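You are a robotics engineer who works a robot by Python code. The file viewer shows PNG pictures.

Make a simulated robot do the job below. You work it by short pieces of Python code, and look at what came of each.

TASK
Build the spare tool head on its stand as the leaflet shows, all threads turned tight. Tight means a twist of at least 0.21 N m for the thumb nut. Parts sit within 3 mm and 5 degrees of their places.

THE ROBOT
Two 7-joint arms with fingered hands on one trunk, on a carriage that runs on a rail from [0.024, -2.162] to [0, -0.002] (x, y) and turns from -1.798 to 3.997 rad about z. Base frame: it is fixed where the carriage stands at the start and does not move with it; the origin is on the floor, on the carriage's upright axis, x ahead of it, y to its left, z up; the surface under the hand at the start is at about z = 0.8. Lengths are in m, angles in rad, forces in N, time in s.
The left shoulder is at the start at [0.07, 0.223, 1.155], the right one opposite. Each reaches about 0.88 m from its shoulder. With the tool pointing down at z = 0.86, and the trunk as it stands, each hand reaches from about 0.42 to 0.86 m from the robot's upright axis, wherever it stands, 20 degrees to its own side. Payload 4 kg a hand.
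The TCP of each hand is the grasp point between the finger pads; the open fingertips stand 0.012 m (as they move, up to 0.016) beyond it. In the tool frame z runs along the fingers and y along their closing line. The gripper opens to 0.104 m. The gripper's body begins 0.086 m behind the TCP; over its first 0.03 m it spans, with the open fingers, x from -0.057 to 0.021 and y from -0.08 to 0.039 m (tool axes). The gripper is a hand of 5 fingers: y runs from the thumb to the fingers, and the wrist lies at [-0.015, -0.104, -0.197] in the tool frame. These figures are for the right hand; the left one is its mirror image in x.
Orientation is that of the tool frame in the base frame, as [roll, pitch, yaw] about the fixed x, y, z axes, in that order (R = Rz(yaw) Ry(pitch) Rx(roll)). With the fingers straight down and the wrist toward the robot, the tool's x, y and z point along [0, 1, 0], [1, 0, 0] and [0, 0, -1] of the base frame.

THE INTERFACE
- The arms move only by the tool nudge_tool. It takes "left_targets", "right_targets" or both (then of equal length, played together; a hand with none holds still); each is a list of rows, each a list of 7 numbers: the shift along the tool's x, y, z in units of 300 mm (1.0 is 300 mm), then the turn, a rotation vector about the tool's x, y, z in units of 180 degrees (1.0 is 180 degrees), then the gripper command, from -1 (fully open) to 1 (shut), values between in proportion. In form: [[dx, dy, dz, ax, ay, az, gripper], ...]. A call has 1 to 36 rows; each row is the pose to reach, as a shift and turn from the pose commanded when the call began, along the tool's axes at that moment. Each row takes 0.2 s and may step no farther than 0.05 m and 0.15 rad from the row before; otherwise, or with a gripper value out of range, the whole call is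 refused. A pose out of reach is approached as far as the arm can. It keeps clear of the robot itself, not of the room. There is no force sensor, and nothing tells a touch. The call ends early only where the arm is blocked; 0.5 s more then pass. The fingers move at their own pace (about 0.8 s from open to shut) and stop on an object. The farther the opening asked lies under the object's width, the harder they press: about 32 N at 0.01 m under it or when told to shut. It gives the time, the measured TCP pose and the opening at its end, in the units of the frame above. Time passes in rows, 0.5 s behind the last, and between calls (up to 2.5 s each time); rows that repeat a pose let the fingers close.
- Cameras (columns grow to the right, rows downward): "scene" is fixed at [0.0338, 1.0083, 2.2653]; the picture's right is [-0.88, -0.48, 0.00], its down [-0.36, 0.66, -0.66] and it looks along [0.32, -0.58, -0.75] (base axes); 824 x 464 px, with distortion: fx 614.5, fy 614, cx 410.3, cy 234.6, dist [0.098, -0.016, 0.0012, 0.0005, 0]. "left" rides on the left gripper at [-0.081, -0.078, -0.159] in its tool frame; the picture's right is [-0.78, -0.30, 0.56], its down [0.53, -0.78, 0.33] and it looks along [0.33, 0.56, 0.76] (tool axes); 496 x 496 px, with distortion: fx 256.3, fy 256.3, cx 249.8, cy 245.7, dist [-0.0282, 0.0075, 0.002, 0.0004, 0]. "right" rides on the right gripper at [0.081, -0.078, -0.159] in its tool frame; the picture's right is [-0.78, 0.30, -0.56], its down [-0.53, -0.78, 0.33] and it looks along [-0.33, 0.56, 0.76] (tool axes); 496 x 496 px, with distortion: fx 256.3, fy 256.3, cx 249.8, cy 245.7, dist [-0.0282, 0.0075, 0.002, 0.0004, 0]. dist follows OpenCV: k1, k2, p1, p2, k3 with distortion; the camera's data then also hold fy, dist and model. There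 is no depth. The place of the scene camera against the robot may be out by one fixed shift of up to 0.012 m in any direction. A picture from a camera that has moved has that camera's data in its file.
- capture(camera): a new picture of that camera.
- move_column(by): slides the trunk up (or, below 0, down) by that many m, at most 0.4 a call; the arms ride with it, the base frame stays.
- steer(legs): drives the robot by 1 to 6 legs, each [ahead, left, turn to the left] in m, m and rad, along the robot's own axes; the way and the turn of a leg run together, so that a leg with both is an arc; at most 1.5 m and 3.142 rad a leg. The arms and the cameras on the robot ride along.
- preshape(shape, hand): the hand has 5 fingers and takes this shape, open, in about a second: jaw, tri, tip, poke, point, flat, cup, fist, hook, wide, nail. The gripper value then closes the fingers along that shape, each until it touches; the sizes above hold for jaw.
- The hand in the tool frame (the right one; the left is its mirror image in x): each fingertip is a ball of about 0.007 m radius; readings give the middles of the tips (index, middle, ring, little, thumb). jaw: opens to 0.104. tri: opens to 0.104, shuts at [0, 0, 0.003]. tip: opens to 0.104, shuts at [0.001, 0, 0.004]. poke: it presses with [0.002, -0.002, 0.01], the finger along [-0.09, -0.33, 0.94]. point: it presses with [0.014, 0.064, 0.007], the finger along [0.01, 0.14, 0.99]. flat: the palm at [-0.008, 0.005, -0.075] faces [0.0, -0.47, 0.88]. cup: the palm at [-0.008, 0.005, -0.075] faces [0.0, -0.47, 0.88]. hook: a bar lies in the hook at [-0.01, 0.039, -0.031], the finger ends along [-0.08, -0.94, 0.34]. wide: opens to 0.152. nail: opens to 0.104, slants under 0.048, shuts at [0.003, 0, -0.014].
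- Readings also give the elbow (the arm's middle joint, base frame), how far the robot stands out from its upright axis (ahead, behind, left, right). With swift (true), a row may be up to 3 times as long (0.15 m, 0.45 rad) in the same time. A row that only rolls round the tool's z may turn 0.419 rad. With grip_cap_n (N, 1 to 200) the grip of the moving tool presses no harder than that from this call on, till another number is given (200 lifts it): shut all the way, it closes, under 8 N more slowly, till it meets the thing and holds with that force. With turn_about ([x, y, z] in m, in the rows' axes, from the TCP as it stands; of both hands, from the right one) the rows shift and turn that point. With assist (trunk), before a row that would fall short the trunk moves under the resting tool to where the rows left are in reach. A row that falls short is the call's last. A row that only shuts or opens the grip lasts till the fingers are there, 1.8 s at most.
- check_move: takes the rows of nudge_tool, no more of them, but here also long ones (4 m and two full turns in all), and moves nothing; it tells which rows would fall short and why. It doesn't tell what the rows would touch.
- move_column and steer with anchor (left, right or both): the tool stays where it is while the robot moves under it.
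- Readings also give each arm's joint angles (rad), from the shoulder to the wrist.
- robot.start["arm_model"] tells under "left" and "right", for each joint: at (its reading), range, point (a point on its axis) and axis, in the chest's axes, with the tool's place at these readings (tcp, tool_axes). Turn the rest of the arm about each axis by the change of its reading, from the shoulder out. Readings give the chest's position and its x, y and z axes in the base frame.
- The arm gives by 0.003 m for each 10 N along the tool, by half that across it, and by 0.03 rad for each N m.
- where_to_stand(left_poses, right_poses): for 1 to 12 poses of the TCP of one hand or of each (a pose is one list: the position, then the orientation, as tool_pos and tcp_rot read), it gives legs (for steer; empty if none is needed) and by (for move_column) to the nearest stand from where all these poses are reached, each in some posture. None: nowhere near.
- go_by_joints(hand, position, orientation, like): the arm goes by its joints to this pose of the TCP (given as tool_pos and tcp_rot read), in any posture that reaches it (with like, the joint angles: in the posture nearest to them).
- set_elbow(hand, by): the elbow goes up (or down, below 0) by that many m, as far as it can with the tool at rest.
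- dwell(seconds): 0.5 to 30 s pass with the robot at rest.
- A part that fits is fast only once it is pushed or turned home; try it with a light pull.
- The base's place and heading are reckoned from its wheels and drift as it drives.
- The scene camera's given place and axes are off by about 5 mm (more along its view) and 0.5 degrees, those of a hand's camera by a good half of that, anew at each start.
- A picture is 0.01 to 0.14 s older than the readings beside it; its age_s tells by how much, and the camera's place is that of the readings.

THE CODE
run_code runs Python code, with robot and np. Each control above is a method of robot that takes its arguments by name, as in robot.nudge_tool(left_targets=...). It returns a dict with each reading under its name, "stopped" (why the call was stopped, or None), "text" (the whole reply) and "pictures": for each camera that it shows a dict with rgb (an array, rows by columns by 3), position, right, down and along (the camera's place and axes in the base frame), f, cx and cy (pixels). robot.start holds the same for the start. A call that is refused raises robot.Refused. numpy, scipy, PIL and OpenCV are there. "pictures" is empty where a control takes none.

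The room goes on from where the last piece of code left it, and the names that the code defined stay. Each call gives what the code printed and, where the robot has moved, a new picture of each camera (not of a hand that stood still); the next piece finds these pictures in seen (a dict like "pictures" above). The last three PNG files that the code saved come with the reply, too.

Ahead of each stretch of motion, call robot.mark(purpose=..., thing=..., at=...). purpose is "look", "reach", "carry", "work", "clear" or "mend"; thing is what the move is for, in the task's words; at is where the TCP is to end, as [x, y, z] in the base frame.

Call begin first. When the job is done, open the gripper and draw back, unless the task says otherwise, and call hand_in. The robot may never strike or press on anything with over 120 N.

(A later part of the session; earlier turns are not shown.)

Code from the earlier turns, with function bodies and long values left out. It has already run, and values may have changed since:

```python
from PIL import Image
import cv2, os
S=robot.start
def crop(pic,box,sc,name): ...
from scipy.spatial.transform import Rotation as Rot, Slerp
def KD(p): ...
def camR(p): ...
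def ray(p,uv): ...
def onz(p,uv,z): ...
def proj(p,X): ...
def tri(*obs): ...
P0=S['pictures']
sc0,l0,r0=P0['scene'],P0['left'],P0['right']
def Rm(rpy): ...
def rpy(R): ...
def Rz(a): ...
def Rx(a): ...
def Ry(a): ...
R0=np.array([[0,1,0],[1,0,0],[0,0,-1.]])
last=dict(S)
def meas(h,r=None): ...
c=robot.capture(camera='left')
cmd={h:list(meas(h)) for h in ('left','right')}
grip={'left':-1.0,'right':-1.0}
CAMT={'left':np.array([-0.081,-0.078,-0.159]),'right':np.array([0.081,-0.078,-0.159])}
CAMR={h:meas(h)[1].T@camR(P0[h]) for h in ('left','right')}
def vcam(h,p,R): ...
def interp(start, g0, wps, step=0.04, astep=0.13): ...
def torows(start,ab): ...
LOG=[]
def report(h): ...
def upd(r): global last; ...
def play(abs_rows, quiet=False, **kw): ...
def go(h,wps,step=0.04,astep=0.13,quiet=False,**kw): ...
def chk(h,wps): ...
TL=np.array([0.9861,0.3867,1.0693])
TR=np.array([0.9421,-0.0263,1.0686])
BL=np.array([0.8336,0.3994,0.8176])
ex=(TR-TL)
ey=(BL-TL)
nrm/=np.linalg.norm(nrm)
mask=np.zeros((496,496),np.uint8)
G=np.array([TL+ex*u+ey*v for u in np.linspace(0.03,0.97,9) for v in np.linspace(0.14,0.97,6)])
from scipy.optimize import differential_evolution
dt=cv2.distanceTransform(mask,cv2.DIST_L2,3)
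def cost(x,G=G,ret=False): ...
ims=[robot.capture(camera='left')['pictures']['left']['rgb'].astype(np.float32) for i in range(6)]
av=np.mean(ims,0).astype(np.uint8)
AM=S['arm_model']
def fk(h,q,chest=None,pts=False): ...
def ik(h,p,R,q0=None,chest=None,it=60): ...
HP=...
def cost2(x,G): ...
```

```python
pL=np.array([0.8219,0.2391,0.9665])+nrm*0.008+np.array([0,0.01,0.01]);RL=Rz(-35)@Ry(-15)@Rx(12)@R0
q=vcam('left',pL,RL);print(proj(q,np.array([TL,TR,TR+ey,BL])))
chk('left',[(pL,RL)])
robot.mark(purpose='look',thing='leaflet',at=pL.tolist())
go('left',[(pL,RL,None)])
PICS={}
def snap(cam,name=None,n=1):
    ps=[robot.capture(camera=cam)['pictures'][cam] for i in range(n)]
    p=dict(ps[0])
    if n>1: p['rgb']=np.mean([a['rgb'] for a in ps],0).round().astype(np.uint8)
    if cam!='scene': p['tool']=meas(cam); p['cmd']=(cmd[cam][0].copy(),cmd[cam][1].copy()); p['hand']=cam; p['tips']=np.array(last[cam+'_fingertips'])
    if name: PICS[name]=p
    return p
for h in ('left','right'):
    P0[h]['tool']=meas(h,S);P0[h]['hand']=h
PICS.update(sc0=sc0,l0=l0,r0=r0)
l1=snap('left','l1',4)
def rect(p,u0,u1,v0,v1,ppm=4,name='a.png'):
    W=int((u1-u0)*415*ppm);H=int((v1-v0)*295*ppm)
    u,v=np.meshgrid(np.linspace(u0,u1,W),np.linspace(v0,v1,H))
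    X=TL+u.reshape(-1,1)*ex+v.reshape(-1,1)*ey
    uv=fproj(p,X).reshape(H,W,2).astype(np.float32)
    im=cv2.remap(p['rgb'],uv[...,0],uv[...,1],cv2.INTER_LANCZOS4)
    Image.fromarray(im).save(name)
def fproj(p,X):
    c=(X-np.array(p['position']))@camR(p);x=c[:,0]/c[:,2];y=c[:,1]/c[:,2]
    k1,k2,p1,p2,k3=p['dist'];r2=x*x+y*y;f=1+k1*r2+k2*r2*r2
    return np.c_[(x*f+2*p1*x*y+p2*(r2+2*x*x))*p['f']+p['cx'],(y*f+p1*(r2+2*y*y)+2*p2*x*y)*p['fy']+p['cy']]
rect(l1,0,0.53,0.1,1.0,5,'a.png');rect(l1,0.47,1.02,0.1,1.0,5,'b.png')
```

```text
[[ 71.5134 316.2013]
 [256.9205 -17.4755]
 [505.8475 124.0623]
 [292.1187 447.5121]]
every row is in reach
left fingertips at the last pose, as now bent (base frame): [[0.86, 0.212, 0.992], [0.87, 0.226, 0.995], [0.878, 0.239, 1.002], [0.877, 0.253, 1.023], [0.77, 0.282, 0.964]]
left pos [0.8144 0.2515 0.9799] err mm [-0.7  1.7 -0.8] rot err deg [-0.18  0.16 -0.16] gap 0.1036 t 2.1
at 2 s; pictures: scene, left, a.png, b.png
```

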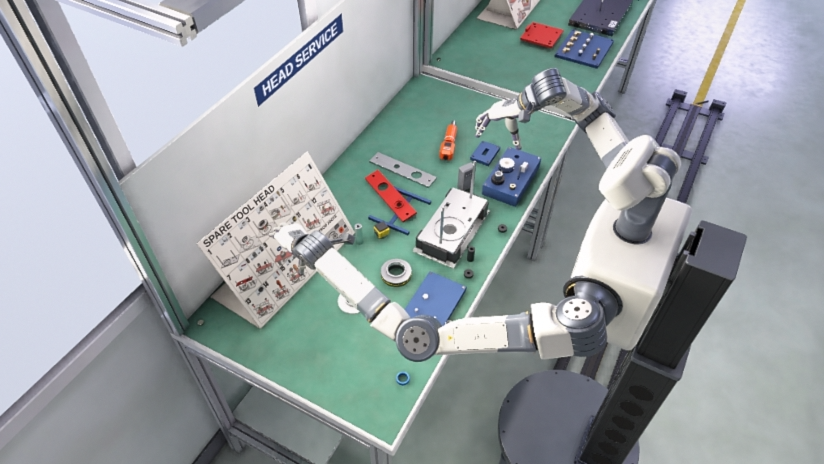

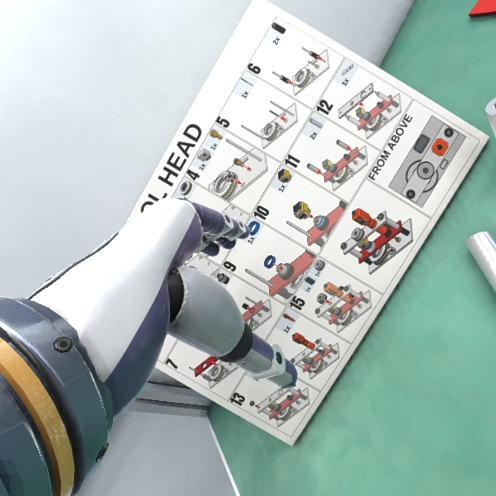

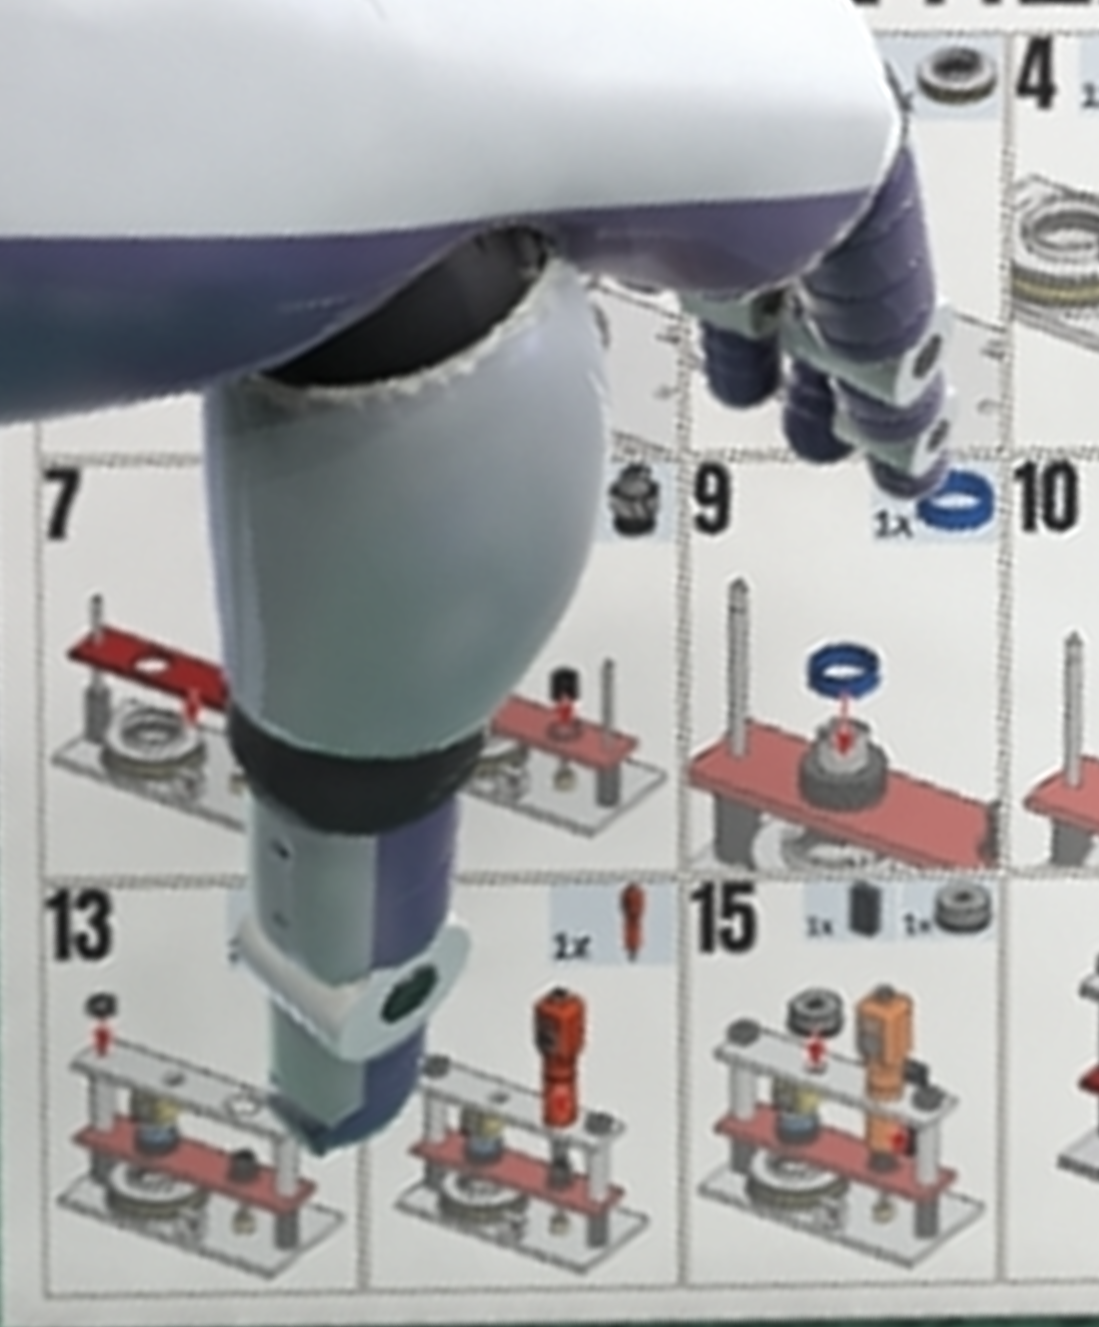

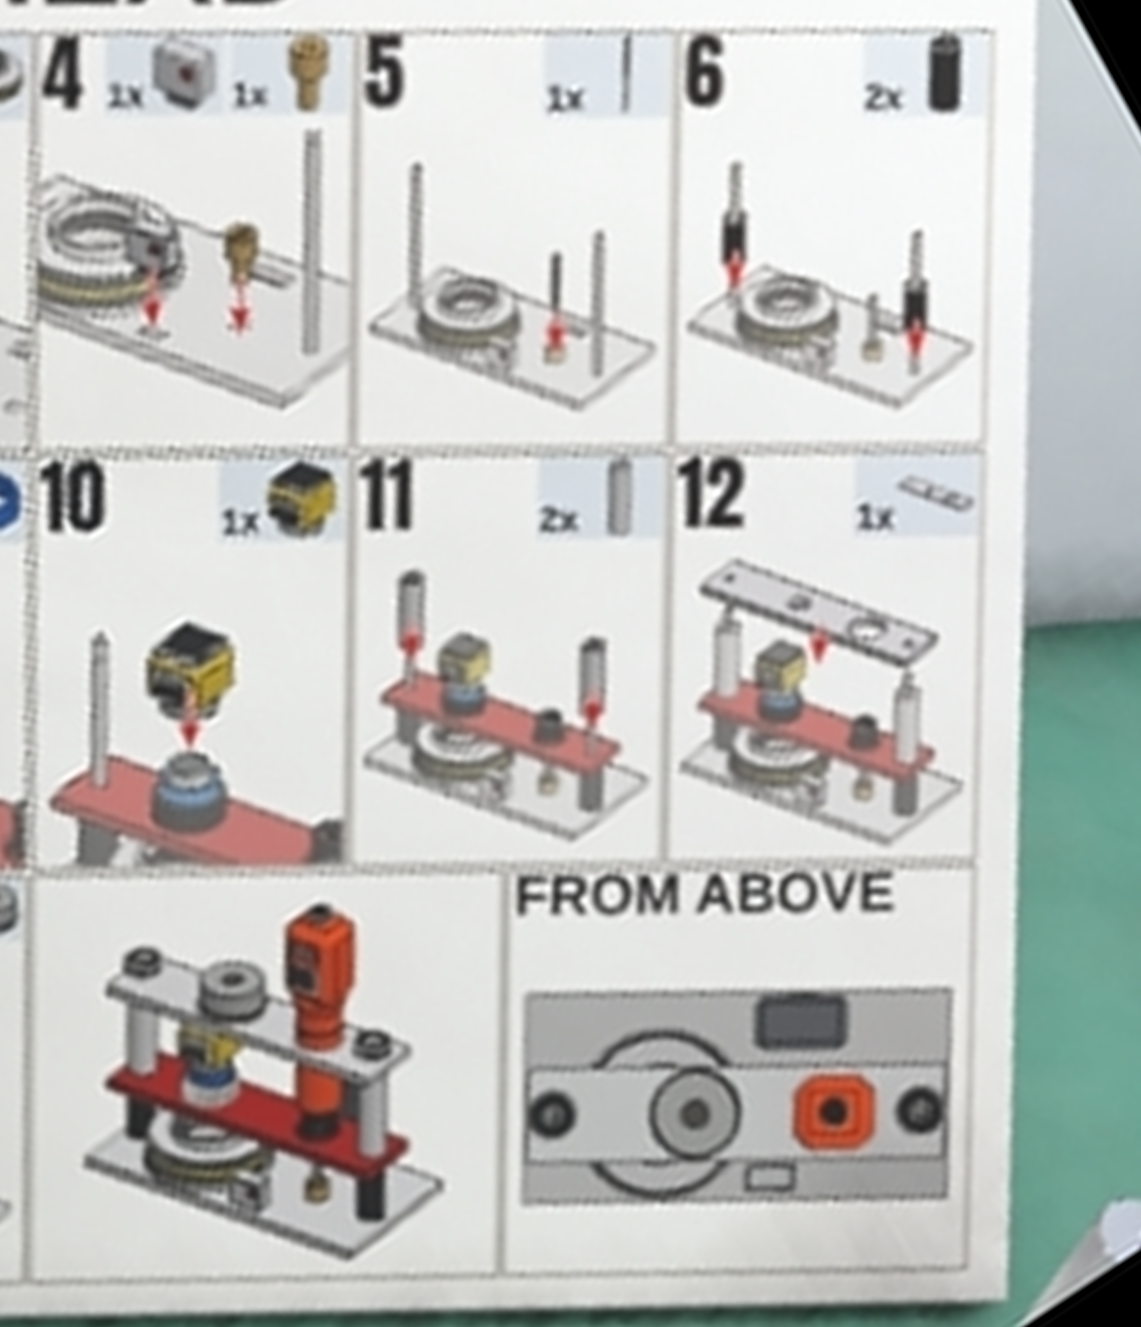

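```python
pL2=pL-0.40*ex+nrm*0.004
q=vcam('left',pL2,RL);print(pL2,proj(q,np.array([TL+0.03*ex+0.14*ey,TL+0.5*ex+0.14*ey,TL+0.5*ex+0.97*ey,TL+0.03*ex+0.97*ey])))
r=chk('left',[(pL2,RL)])
if 'every row' in r['text']:
    robot.mark(purpose='look',thing='leaflet',at=pL2.tolist())
    go('left',[(pL2,RL,None)])
    l2=snap('left','l2',4)
    rect(l2,0,0.53,0.1,1.0,5,'a.png')
```

```text
[0.8293 0.4154 0.983 ] [[178.5591 199.6211]
 [270.4369  40.1306]
 [472.3166 156.1365]
 [371.0103 312.1631]]
left hand would fall short: row 1 (row 1: the arm is stretched; short by 0.021 m and 0.0 rad; no clear posture reaches the last pose from here; it does with the tool turned by [0.419, -0.297, 0.14] rad about the base axes; with assist the robot looks for a place from which the rows are in reach)
left fingertips at the last pose, as now bent (base frame): [[0.874, 0.378, 0.995], [0.884, 0.391, 0.997], [0.892, 0.405, 1.005], [0.891, 0.419, 1.025], [0.784, 0.448, 0.966]]
at 2 s; pictures: scene
```

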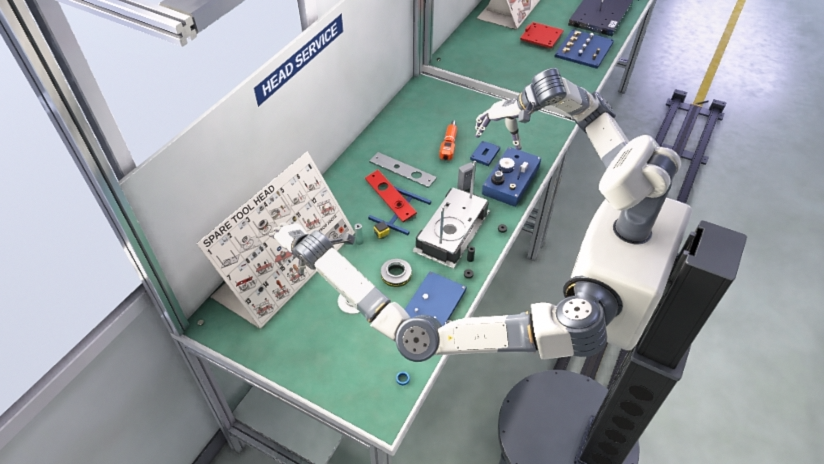

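```python
pL2=np.array([0.815,0.385,0.975]);RL2=Rz(-20)@Ry(-19)@Rx(0)@R0
q=vcam('left',pL2,RL2);print(pL2,proj(q,np.array([TL+0.03*ex+0.14*ey,TL+0.5*ex+0.14*ey,TL+0.5*ex+0.97*ey,TL+0.03*ex+0.97*ey])))
print(((pL2+HP@RL2.T-TL)@nrm).min())
r=chk('left',[(pL2,RL2)])
if 'every row' in r['text'] and ((pL2+HP@RL2.T-TL)@nrm).min()>0.028:
    robot.mark(purpose='look',thing='leaflet',at=pL2.tolist())
    go('left',[(pL2,RL2,None)])
    l2=snap('left','l2',4)
    rect(l2,0,0.53,0.1,1.0,5,'a.png')
```

```text
[0.815 0.385 0.975] [[176.95   187.7323]
 [309.9775  54.7653]
 [469.3034 228.8536]
 [326.3096 344.6636]]
0.053594095436033704
every row is in reach
left fingertips at the last pose, as now bent (base frame): [[0.866, 0.36, 0.992], [0.873, 0.375, 0.991], [0.879, 0.391, 0.995], [0.875, 0.409, 1.012], [0.764, 0.403, 0.954]]
left pos [0.816  0.3832 0.9751] err mm [ 1.  -1.8  0.1] rot err deg [ 0.    0.   -0.21] gap 0.1036 t 3.6
at 4 s; pictures: scene, left, a.png
```

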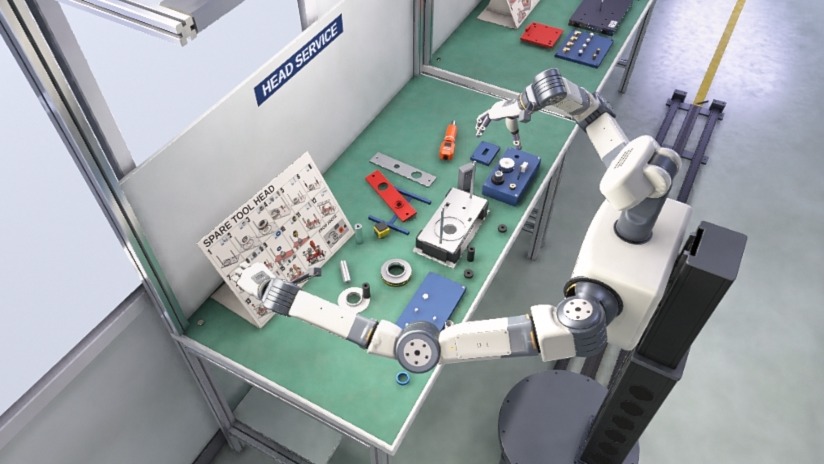

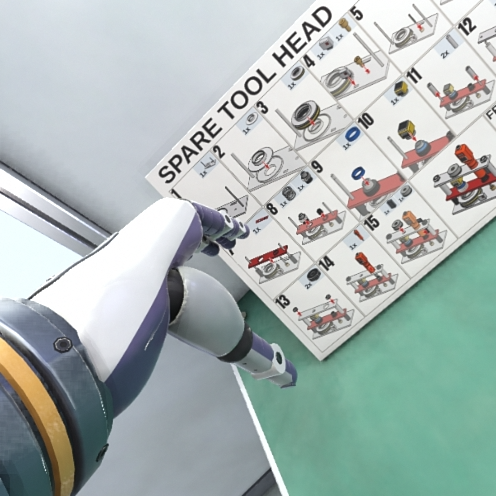

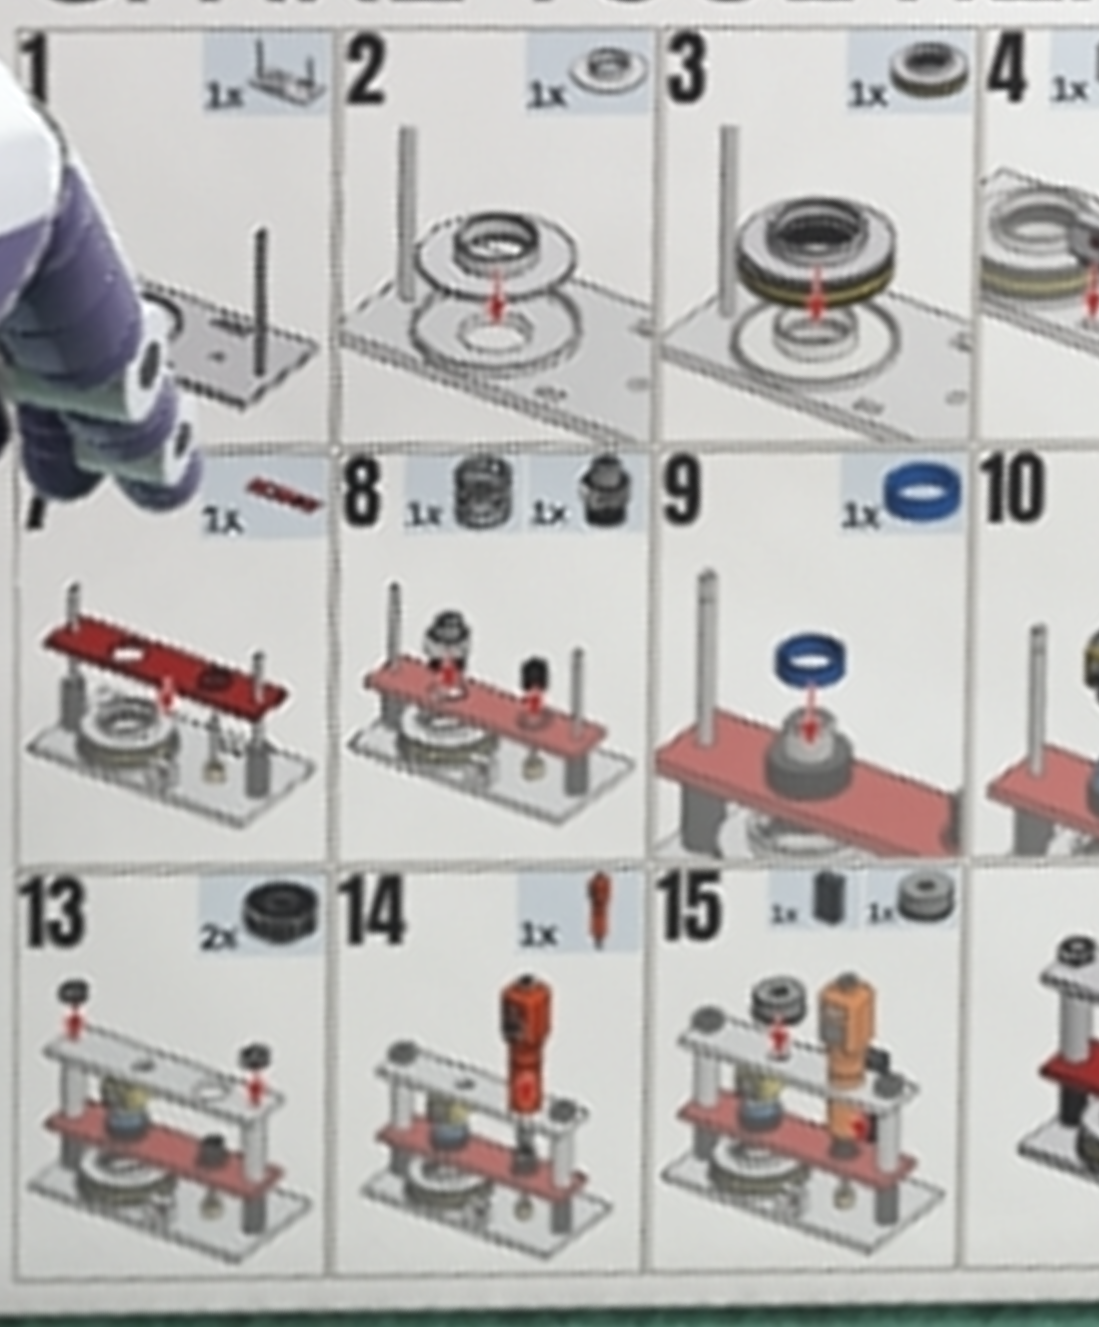

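```python
def rect2(p,u0,u1,v0,v1,ppm):
    rect(p,u0,u1,v0,v1,ppm,'t.png'); a=np.array(Image.open('t.png')); os.remove('t.png'); return a
cells=lambda i,j:(0.012+0.155*i,0.012+0.155*(i+1)+0.005,0.12+0.282*j,0.12+0.282*(j+1)+0.003)
A=[rect2(p,*cells(i,j),7) for p,i,j in[(l1,3,0),(l2,3,0),(l2,1,1),(l1,3,1),(l2,3,1),(l2,2,2)]]
H=min(a.shape[0] for a in A);W=min(a.shape[1] for a in A)
A=[a[:H,:W] for a in A]
Image.fromarray(np.vstack([np.hstack(A[:3]),np.hstack(A[3:])])).save('a.png')
B=[rect2(p,0.48,0.72,0.68,0.97,7) for p in (l1,l2)]
Image.fromarray(np.hstack(B)).save('b.png')
sc1=snap('scene','sc1',6)
crop(sc1,(400,110,550,290),7,'c.png')
```

```text
at 4 s; pictures: a.png, b.png, c.png
```

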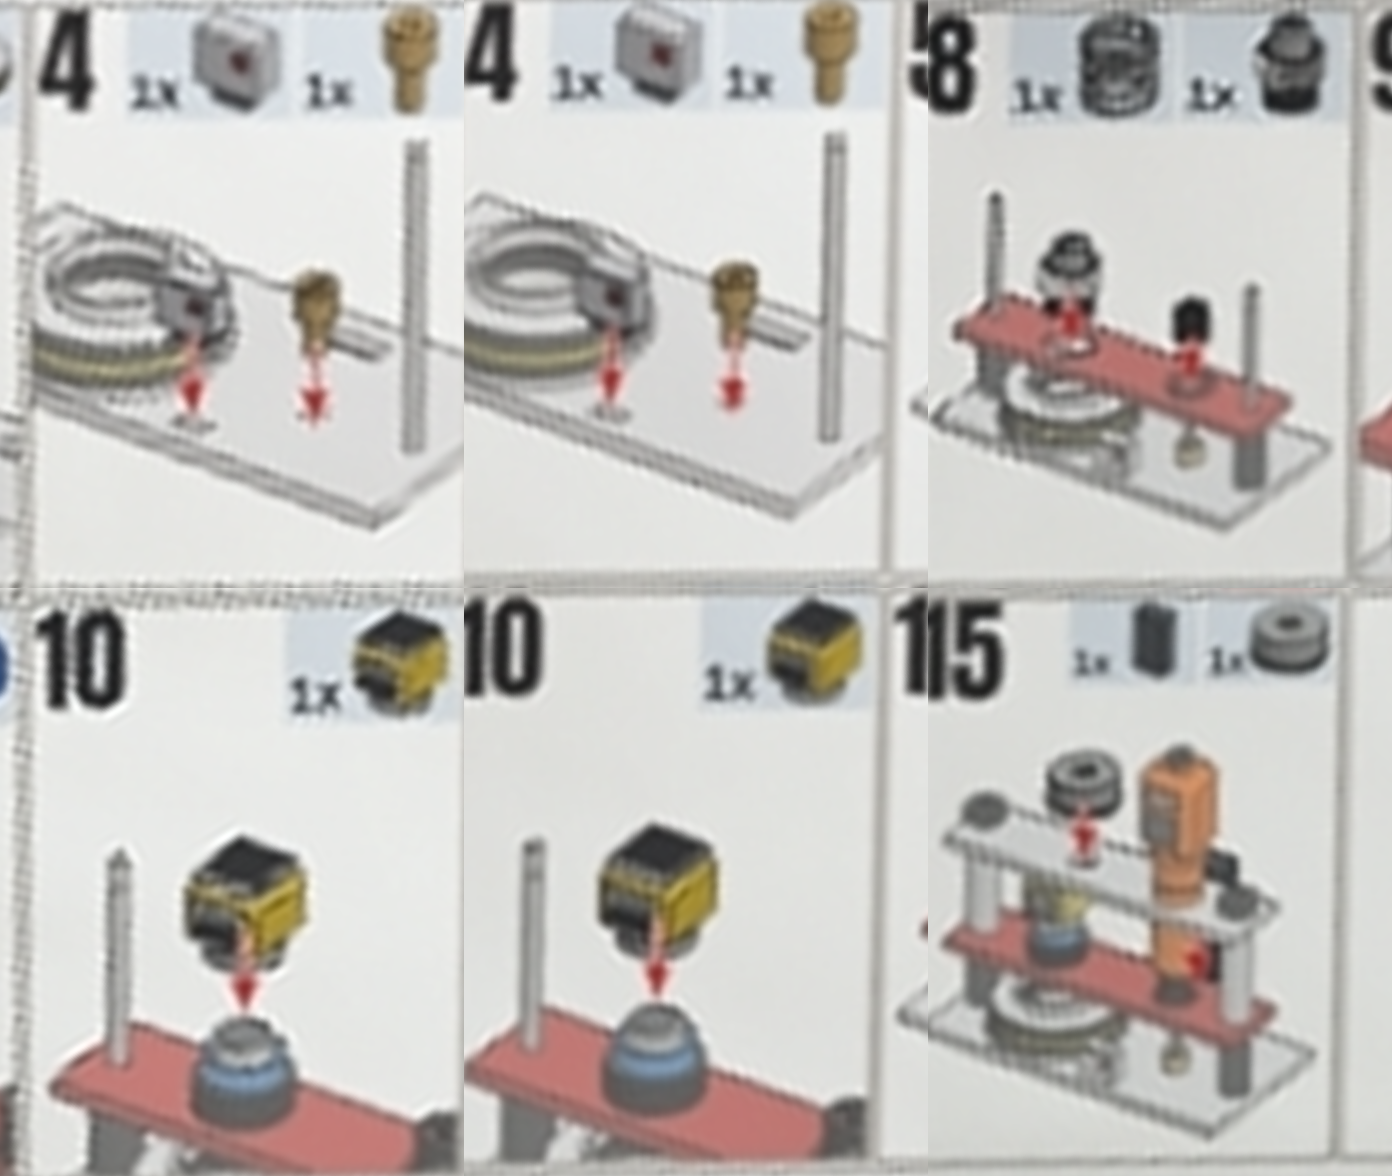

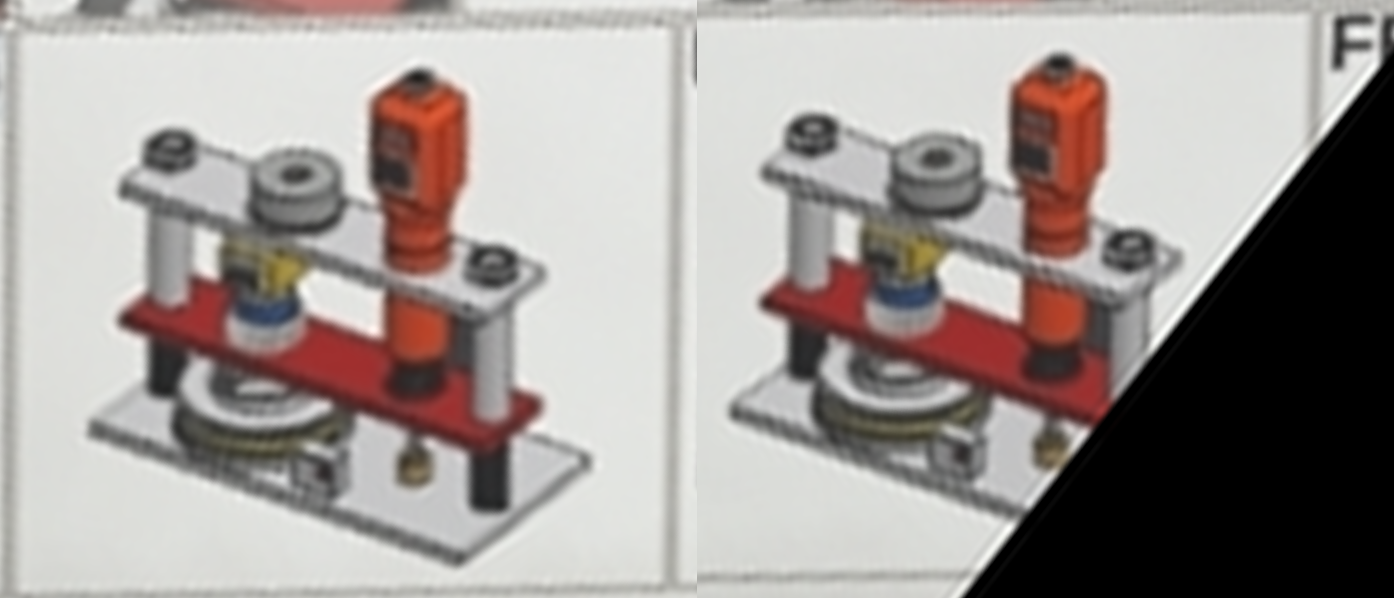

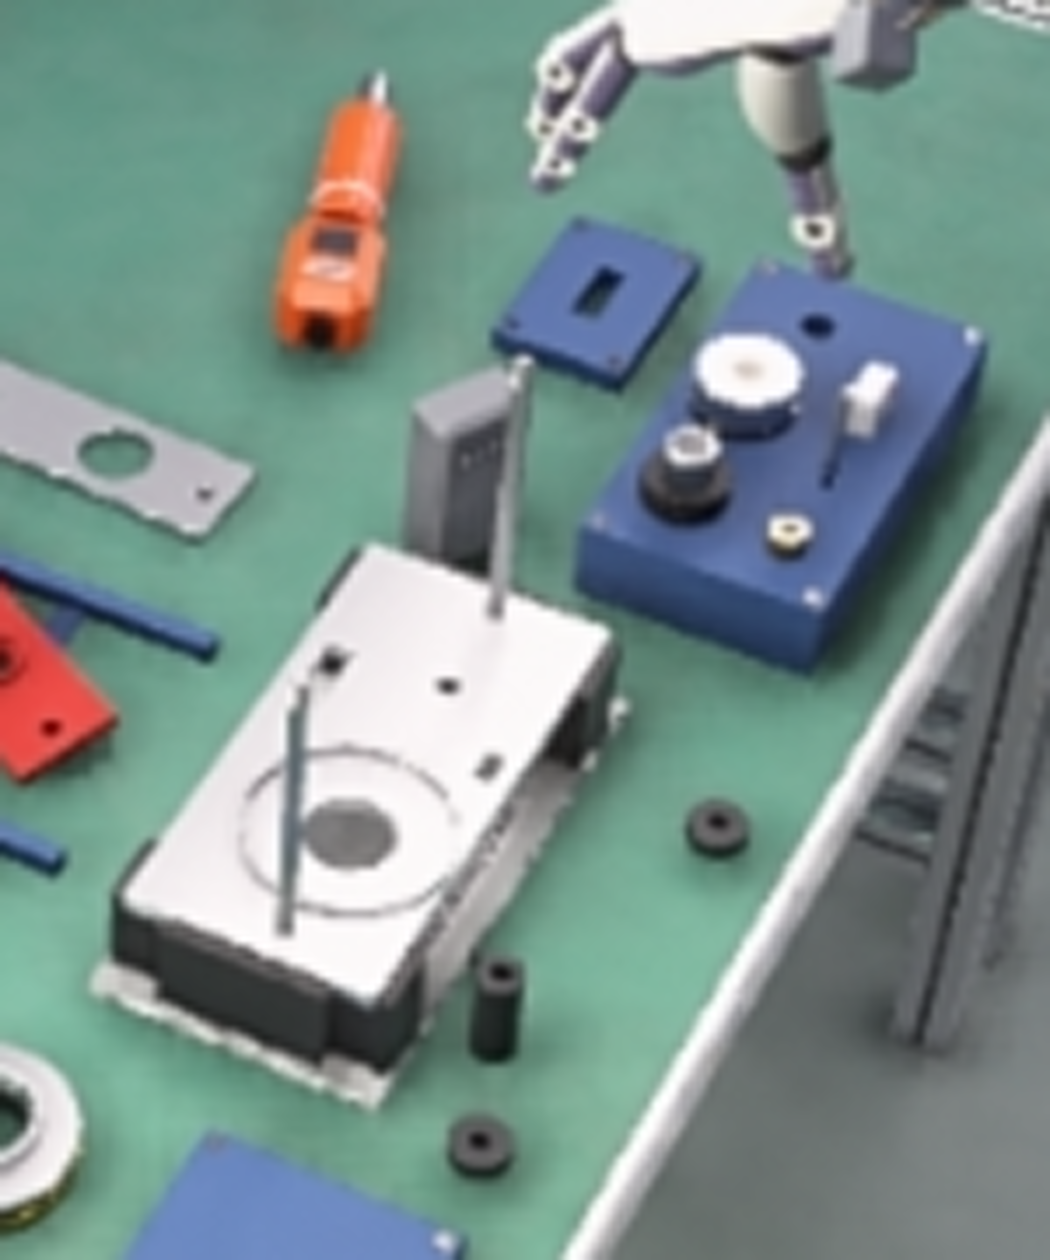

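```python
print([k for k in LOG[0].keys()])
for nm,r,pc in(('l0',S,(S['left_tool_pos'],R0)),('l1',LOG[0],l1['cmd']),('l2',LOG[1],l2['cmd'])):
    pic=PICS[nm]
    ch=(np.array(r['chest position']),np.array(r['chest axes']).T)
    print(nm,'chest',ch[0],r['robot x, y, heading'],r['left_joint angles'], r['right_tool_pos'],r['right_joint angles'])
    for lab,(p,R) in dict(meas=meas('left',r),cmd=pc,fk=fk('left',r['left_joint angles'],ch)).items():
        print('   ',lab,R.T@(pic['position']-np.array(p))*1e3,np.degrees(Rot.from_matrix((R.T@camR(pic))@CAMR['left'].T).as_rotvec()))
crop(sc1,(325,145,450,330),7,'a.png')
```

```text
['stopped', 'text', 'time_s', 'left_tool_pos', 'left_tcp_rot', 'left_finger_gap', 'left_shape', 'left_fingertips', 'left_joint angles', 'left_elbow', 'right_tool_pos', 'right_tcp_rot', 'right_finger_gap', 'right_shape', 'right_fingertips', 'right_joint angles', 'right_elbow', "left joints allow a turn about the tool's z of", 'trunk travel left (down, up)', 'robot x, y, heading', 'stands out', 'chest position', 'chest axes']
l0 chest [-0.0007 -0.0025  1.1536] [-0.0004, -0.0016, -0.002] [1.316, 0.668, -0.716, 1.894, 0.965, -1.915, 0.815] [0.4614, -0.2521, 1.1417] [1.388, 0.96, -0.658, 2.171, -1.85, 1.955, -2.196]
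    meas [ -80.2662  -77.3021 -159.2657] [0. 0. 0.]
    cmd [ -80.2  -77.3 -159.3] [-0.034  -0.0573 -0.069 ]
    fk [ -78.5394  -77.1525 -160.57  ] [-0.0048 -0.0763 -0.0969]
l1 chest [ 0.0009 -0.0018  1.153 ] [-0.0004, -0.0017, -0.002] [1.248, 0.471, -0.777, 0.885, 1.122, -0.934, -0.492] [0.4631, -0.2533, 1.1413] [1.393, 0.958, -0.658, 2.168, -1.848, 1.958, -2.197]
    meas [ -80.612   -78.2948 -158.6766] [ 0.0392 -0.0957 -0.0577]
    cmd [ -78.8363  -80.0745 -158.5512] [ 0.0514 -0.3707  0.0353]
    fk [ -80.6185  -79.5522 -159.7965] [-0.0741 -0.1137 -0.0642]
l2 chest [-0.0002 -0.0025  1.1536] [-0.0004, -0.0017, -0.002] [1.271, 0.548, -0.602, 0.604, 1.279, -0.922, -0.646] [0.4621, -0.2529, 1.142] [1.393, 0.958, -0.658, 2.166, -1.848, 1.958, -2.197]
    meas [ -78.5645  -76.8511 -159.2965] [-0.0716  0.0015  0.0256]
    cmd [ -79.4489  -75.6211 -158.9813] [-0.0705 -0.0682  0.2277]
    fk [ -78.2941  -77.4329 -158.6823] [-0.0925 -0.1528  0.0094]
at 4 s; pictures: a.png
```

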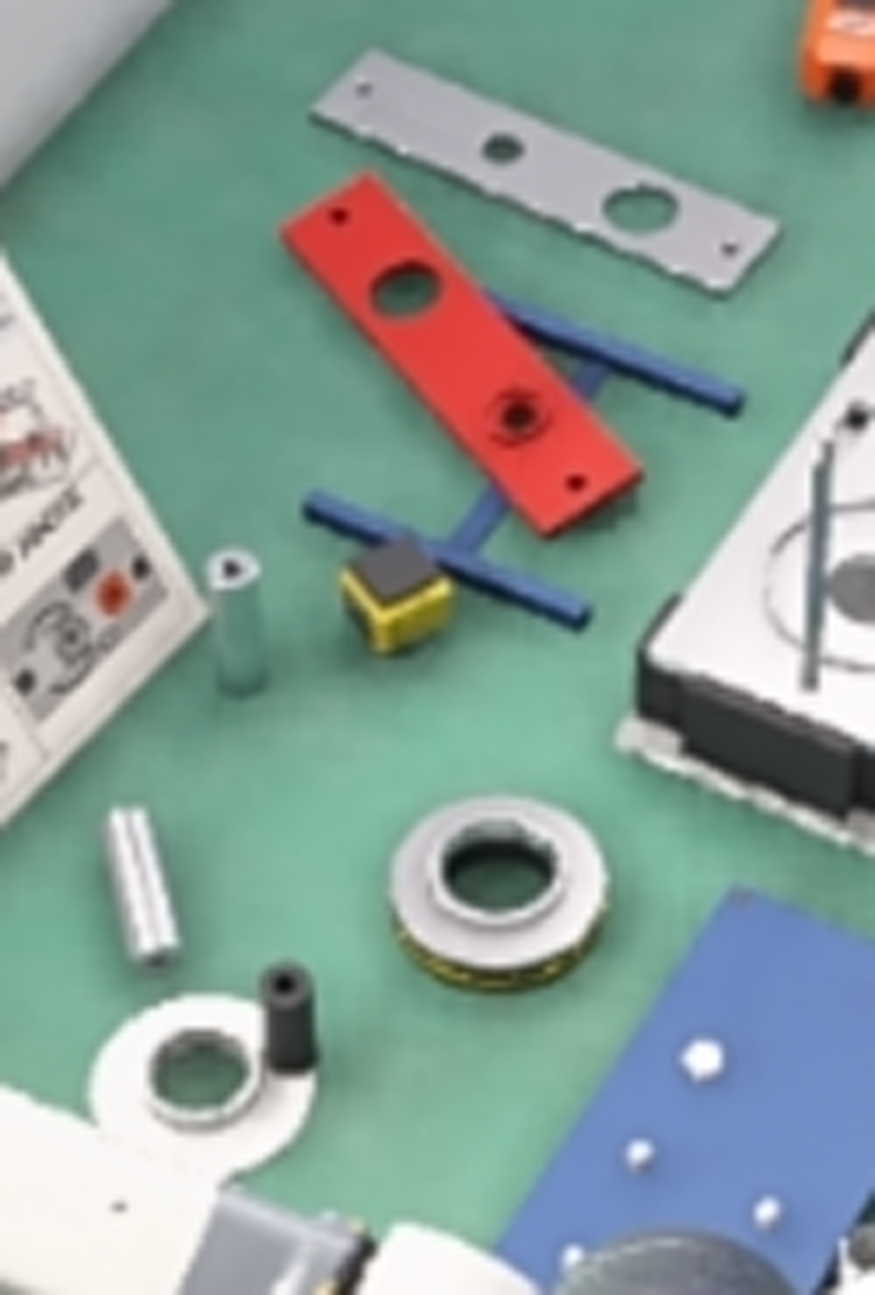

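```python
print(l2['position'],seen['left']['position'] if 'left' in seen else None, robot.capture(camera='left')['pictures']['left']['position'])
print(tri((sc1,(325+286/7,145+982/7)),(l0,(270+196/3,30+730/3))))
a=interp(cmd['left'],-1,[((0.70,0.24,1.0),Rz(-8)@Ry(-6)@R0,-1)])
b=interp(cmd['right'],-1,[((0.47,-0.38,1.09),Rz(12)@R0,-1)],step=0.028)
print(len(a),len(b))
robot.mark(purpose='reach',thing='black spacer that stands on the disc',at=[0.65,0.17,0.93])
play({'left':a,'right':b})
l3=snap('left','l3',3);r1=snap('right','r1',3)
Image.fromarray(np.hstack([l3['rgb'],r1['rgb']])).resize((1984,992),Image.LANCZOS).save('a.png')
a=interp(cmd['left'],-1,[((0.65,0.17,0.92),R0,-1)],step=0.028)
b=interp(cmd['right'],-1,[((0.49,-0.38,0.99),Rz(45)@R0,-1)])
play({'left':a,'right':b})
r=upd(robot.preshape(shape='tri',hand='left'));print(r['text'])
l4=snap('left','l4',3);r2=snap('right','r2',3)
Image.fromarray(np.hstack([l4['rgb'],r2['rgb']])).resize((1984,992),Image.LANCZOS).save('b.png')
```

```text
[0.672  0.3525 1.1007] [0.672  0.3525 1.1007] [0.672  0.3525 1.1007]
(array([0.6349, 0.1719, 0.8756]), [array([-0.1, -0. ]), array([0.1, 0.1])])
5 5
left pos [0.7015 0.237  1.0022] err mm [ 1.5 -3.   2.2] rot err deg [-0.01 -0.11 -0.01] gap 0.1036 t 5.6
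right pos [ 0.4716 -0.38    1.0913] err mm [1.6 0.  1.3] rot err deg [-0.09  0.13 -0.13] gap 0.1036 t 5.6
left pos [0.6814 0.212  0.9689] err mm [31.4 42.  48.9] rot err deg [-0.2  -3.7  -4.57] gap 0.1036 t 7.2
right pos [ 0.477  -0.3794  1.0591] err mm [-13.    0.6  69.1] rot err deg [ -0.19   0.19 -22.81] gap 0.1036 t 7.2
time_s: 8.2
left_tool_pos: [0.6814, 0.2121, 0.9687]
left_tcp_rot: [3.077, 0.001, 1.493]
left_finger_gap: 0.1021
left_shape: tri
left_fingertips: [[-0.0084, 0.0573, 0.0028], [0.0084, 0.0589, 0.0041], [0.0246, -0.0059, -0.0508], [0.0351, -0.0096, -0.0566], [0.0, -0.0589, 0.0016]]
left_joint angles: [1.122, 0.651, -0.876, 1.567, 0.782, -1.367, 0.599]
left_elbow: [0.3277, 0.4163, 1.0473]
right_tool_pos: [0.4771, -0.3794, 1.0592]
right_tcp_rot: [-3.137, 0.001, 1.958]
right_finger_gap: 0.1036
right_shape: jaw
right_fingertips: [[0.0062, 0.0581, 0.0038], [-0.0112, 0.0592, 0.0044], [-0.0277, 0.0587, 0.0], [-0.043, 0.0569, -0.0181], [0.0002, -0.0599, 0.0016]]
right_joint angles: [0.813, 1.438, -0.428, 2.004, -1.576, 1.325, -3.009]
right_elbow: [0.122, -0.5629, 1.1342]
trunk travel left (down, up): [-0.65, 0.29]
robot x, y, heading: [-0.0004, -0.0016, -0.002]
stands out: [0.756, 0.228, 0.5, 2.382]
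chest position: [0.0001, -0.0012, 1.1562]
chest axes: [[1.0, 0.0, 0.0], [0.0, 1.0, 0.0], [0.0, 0.0, 1.0]]
at 8 s; pictures: scene, right, left, a.png, b.png
```

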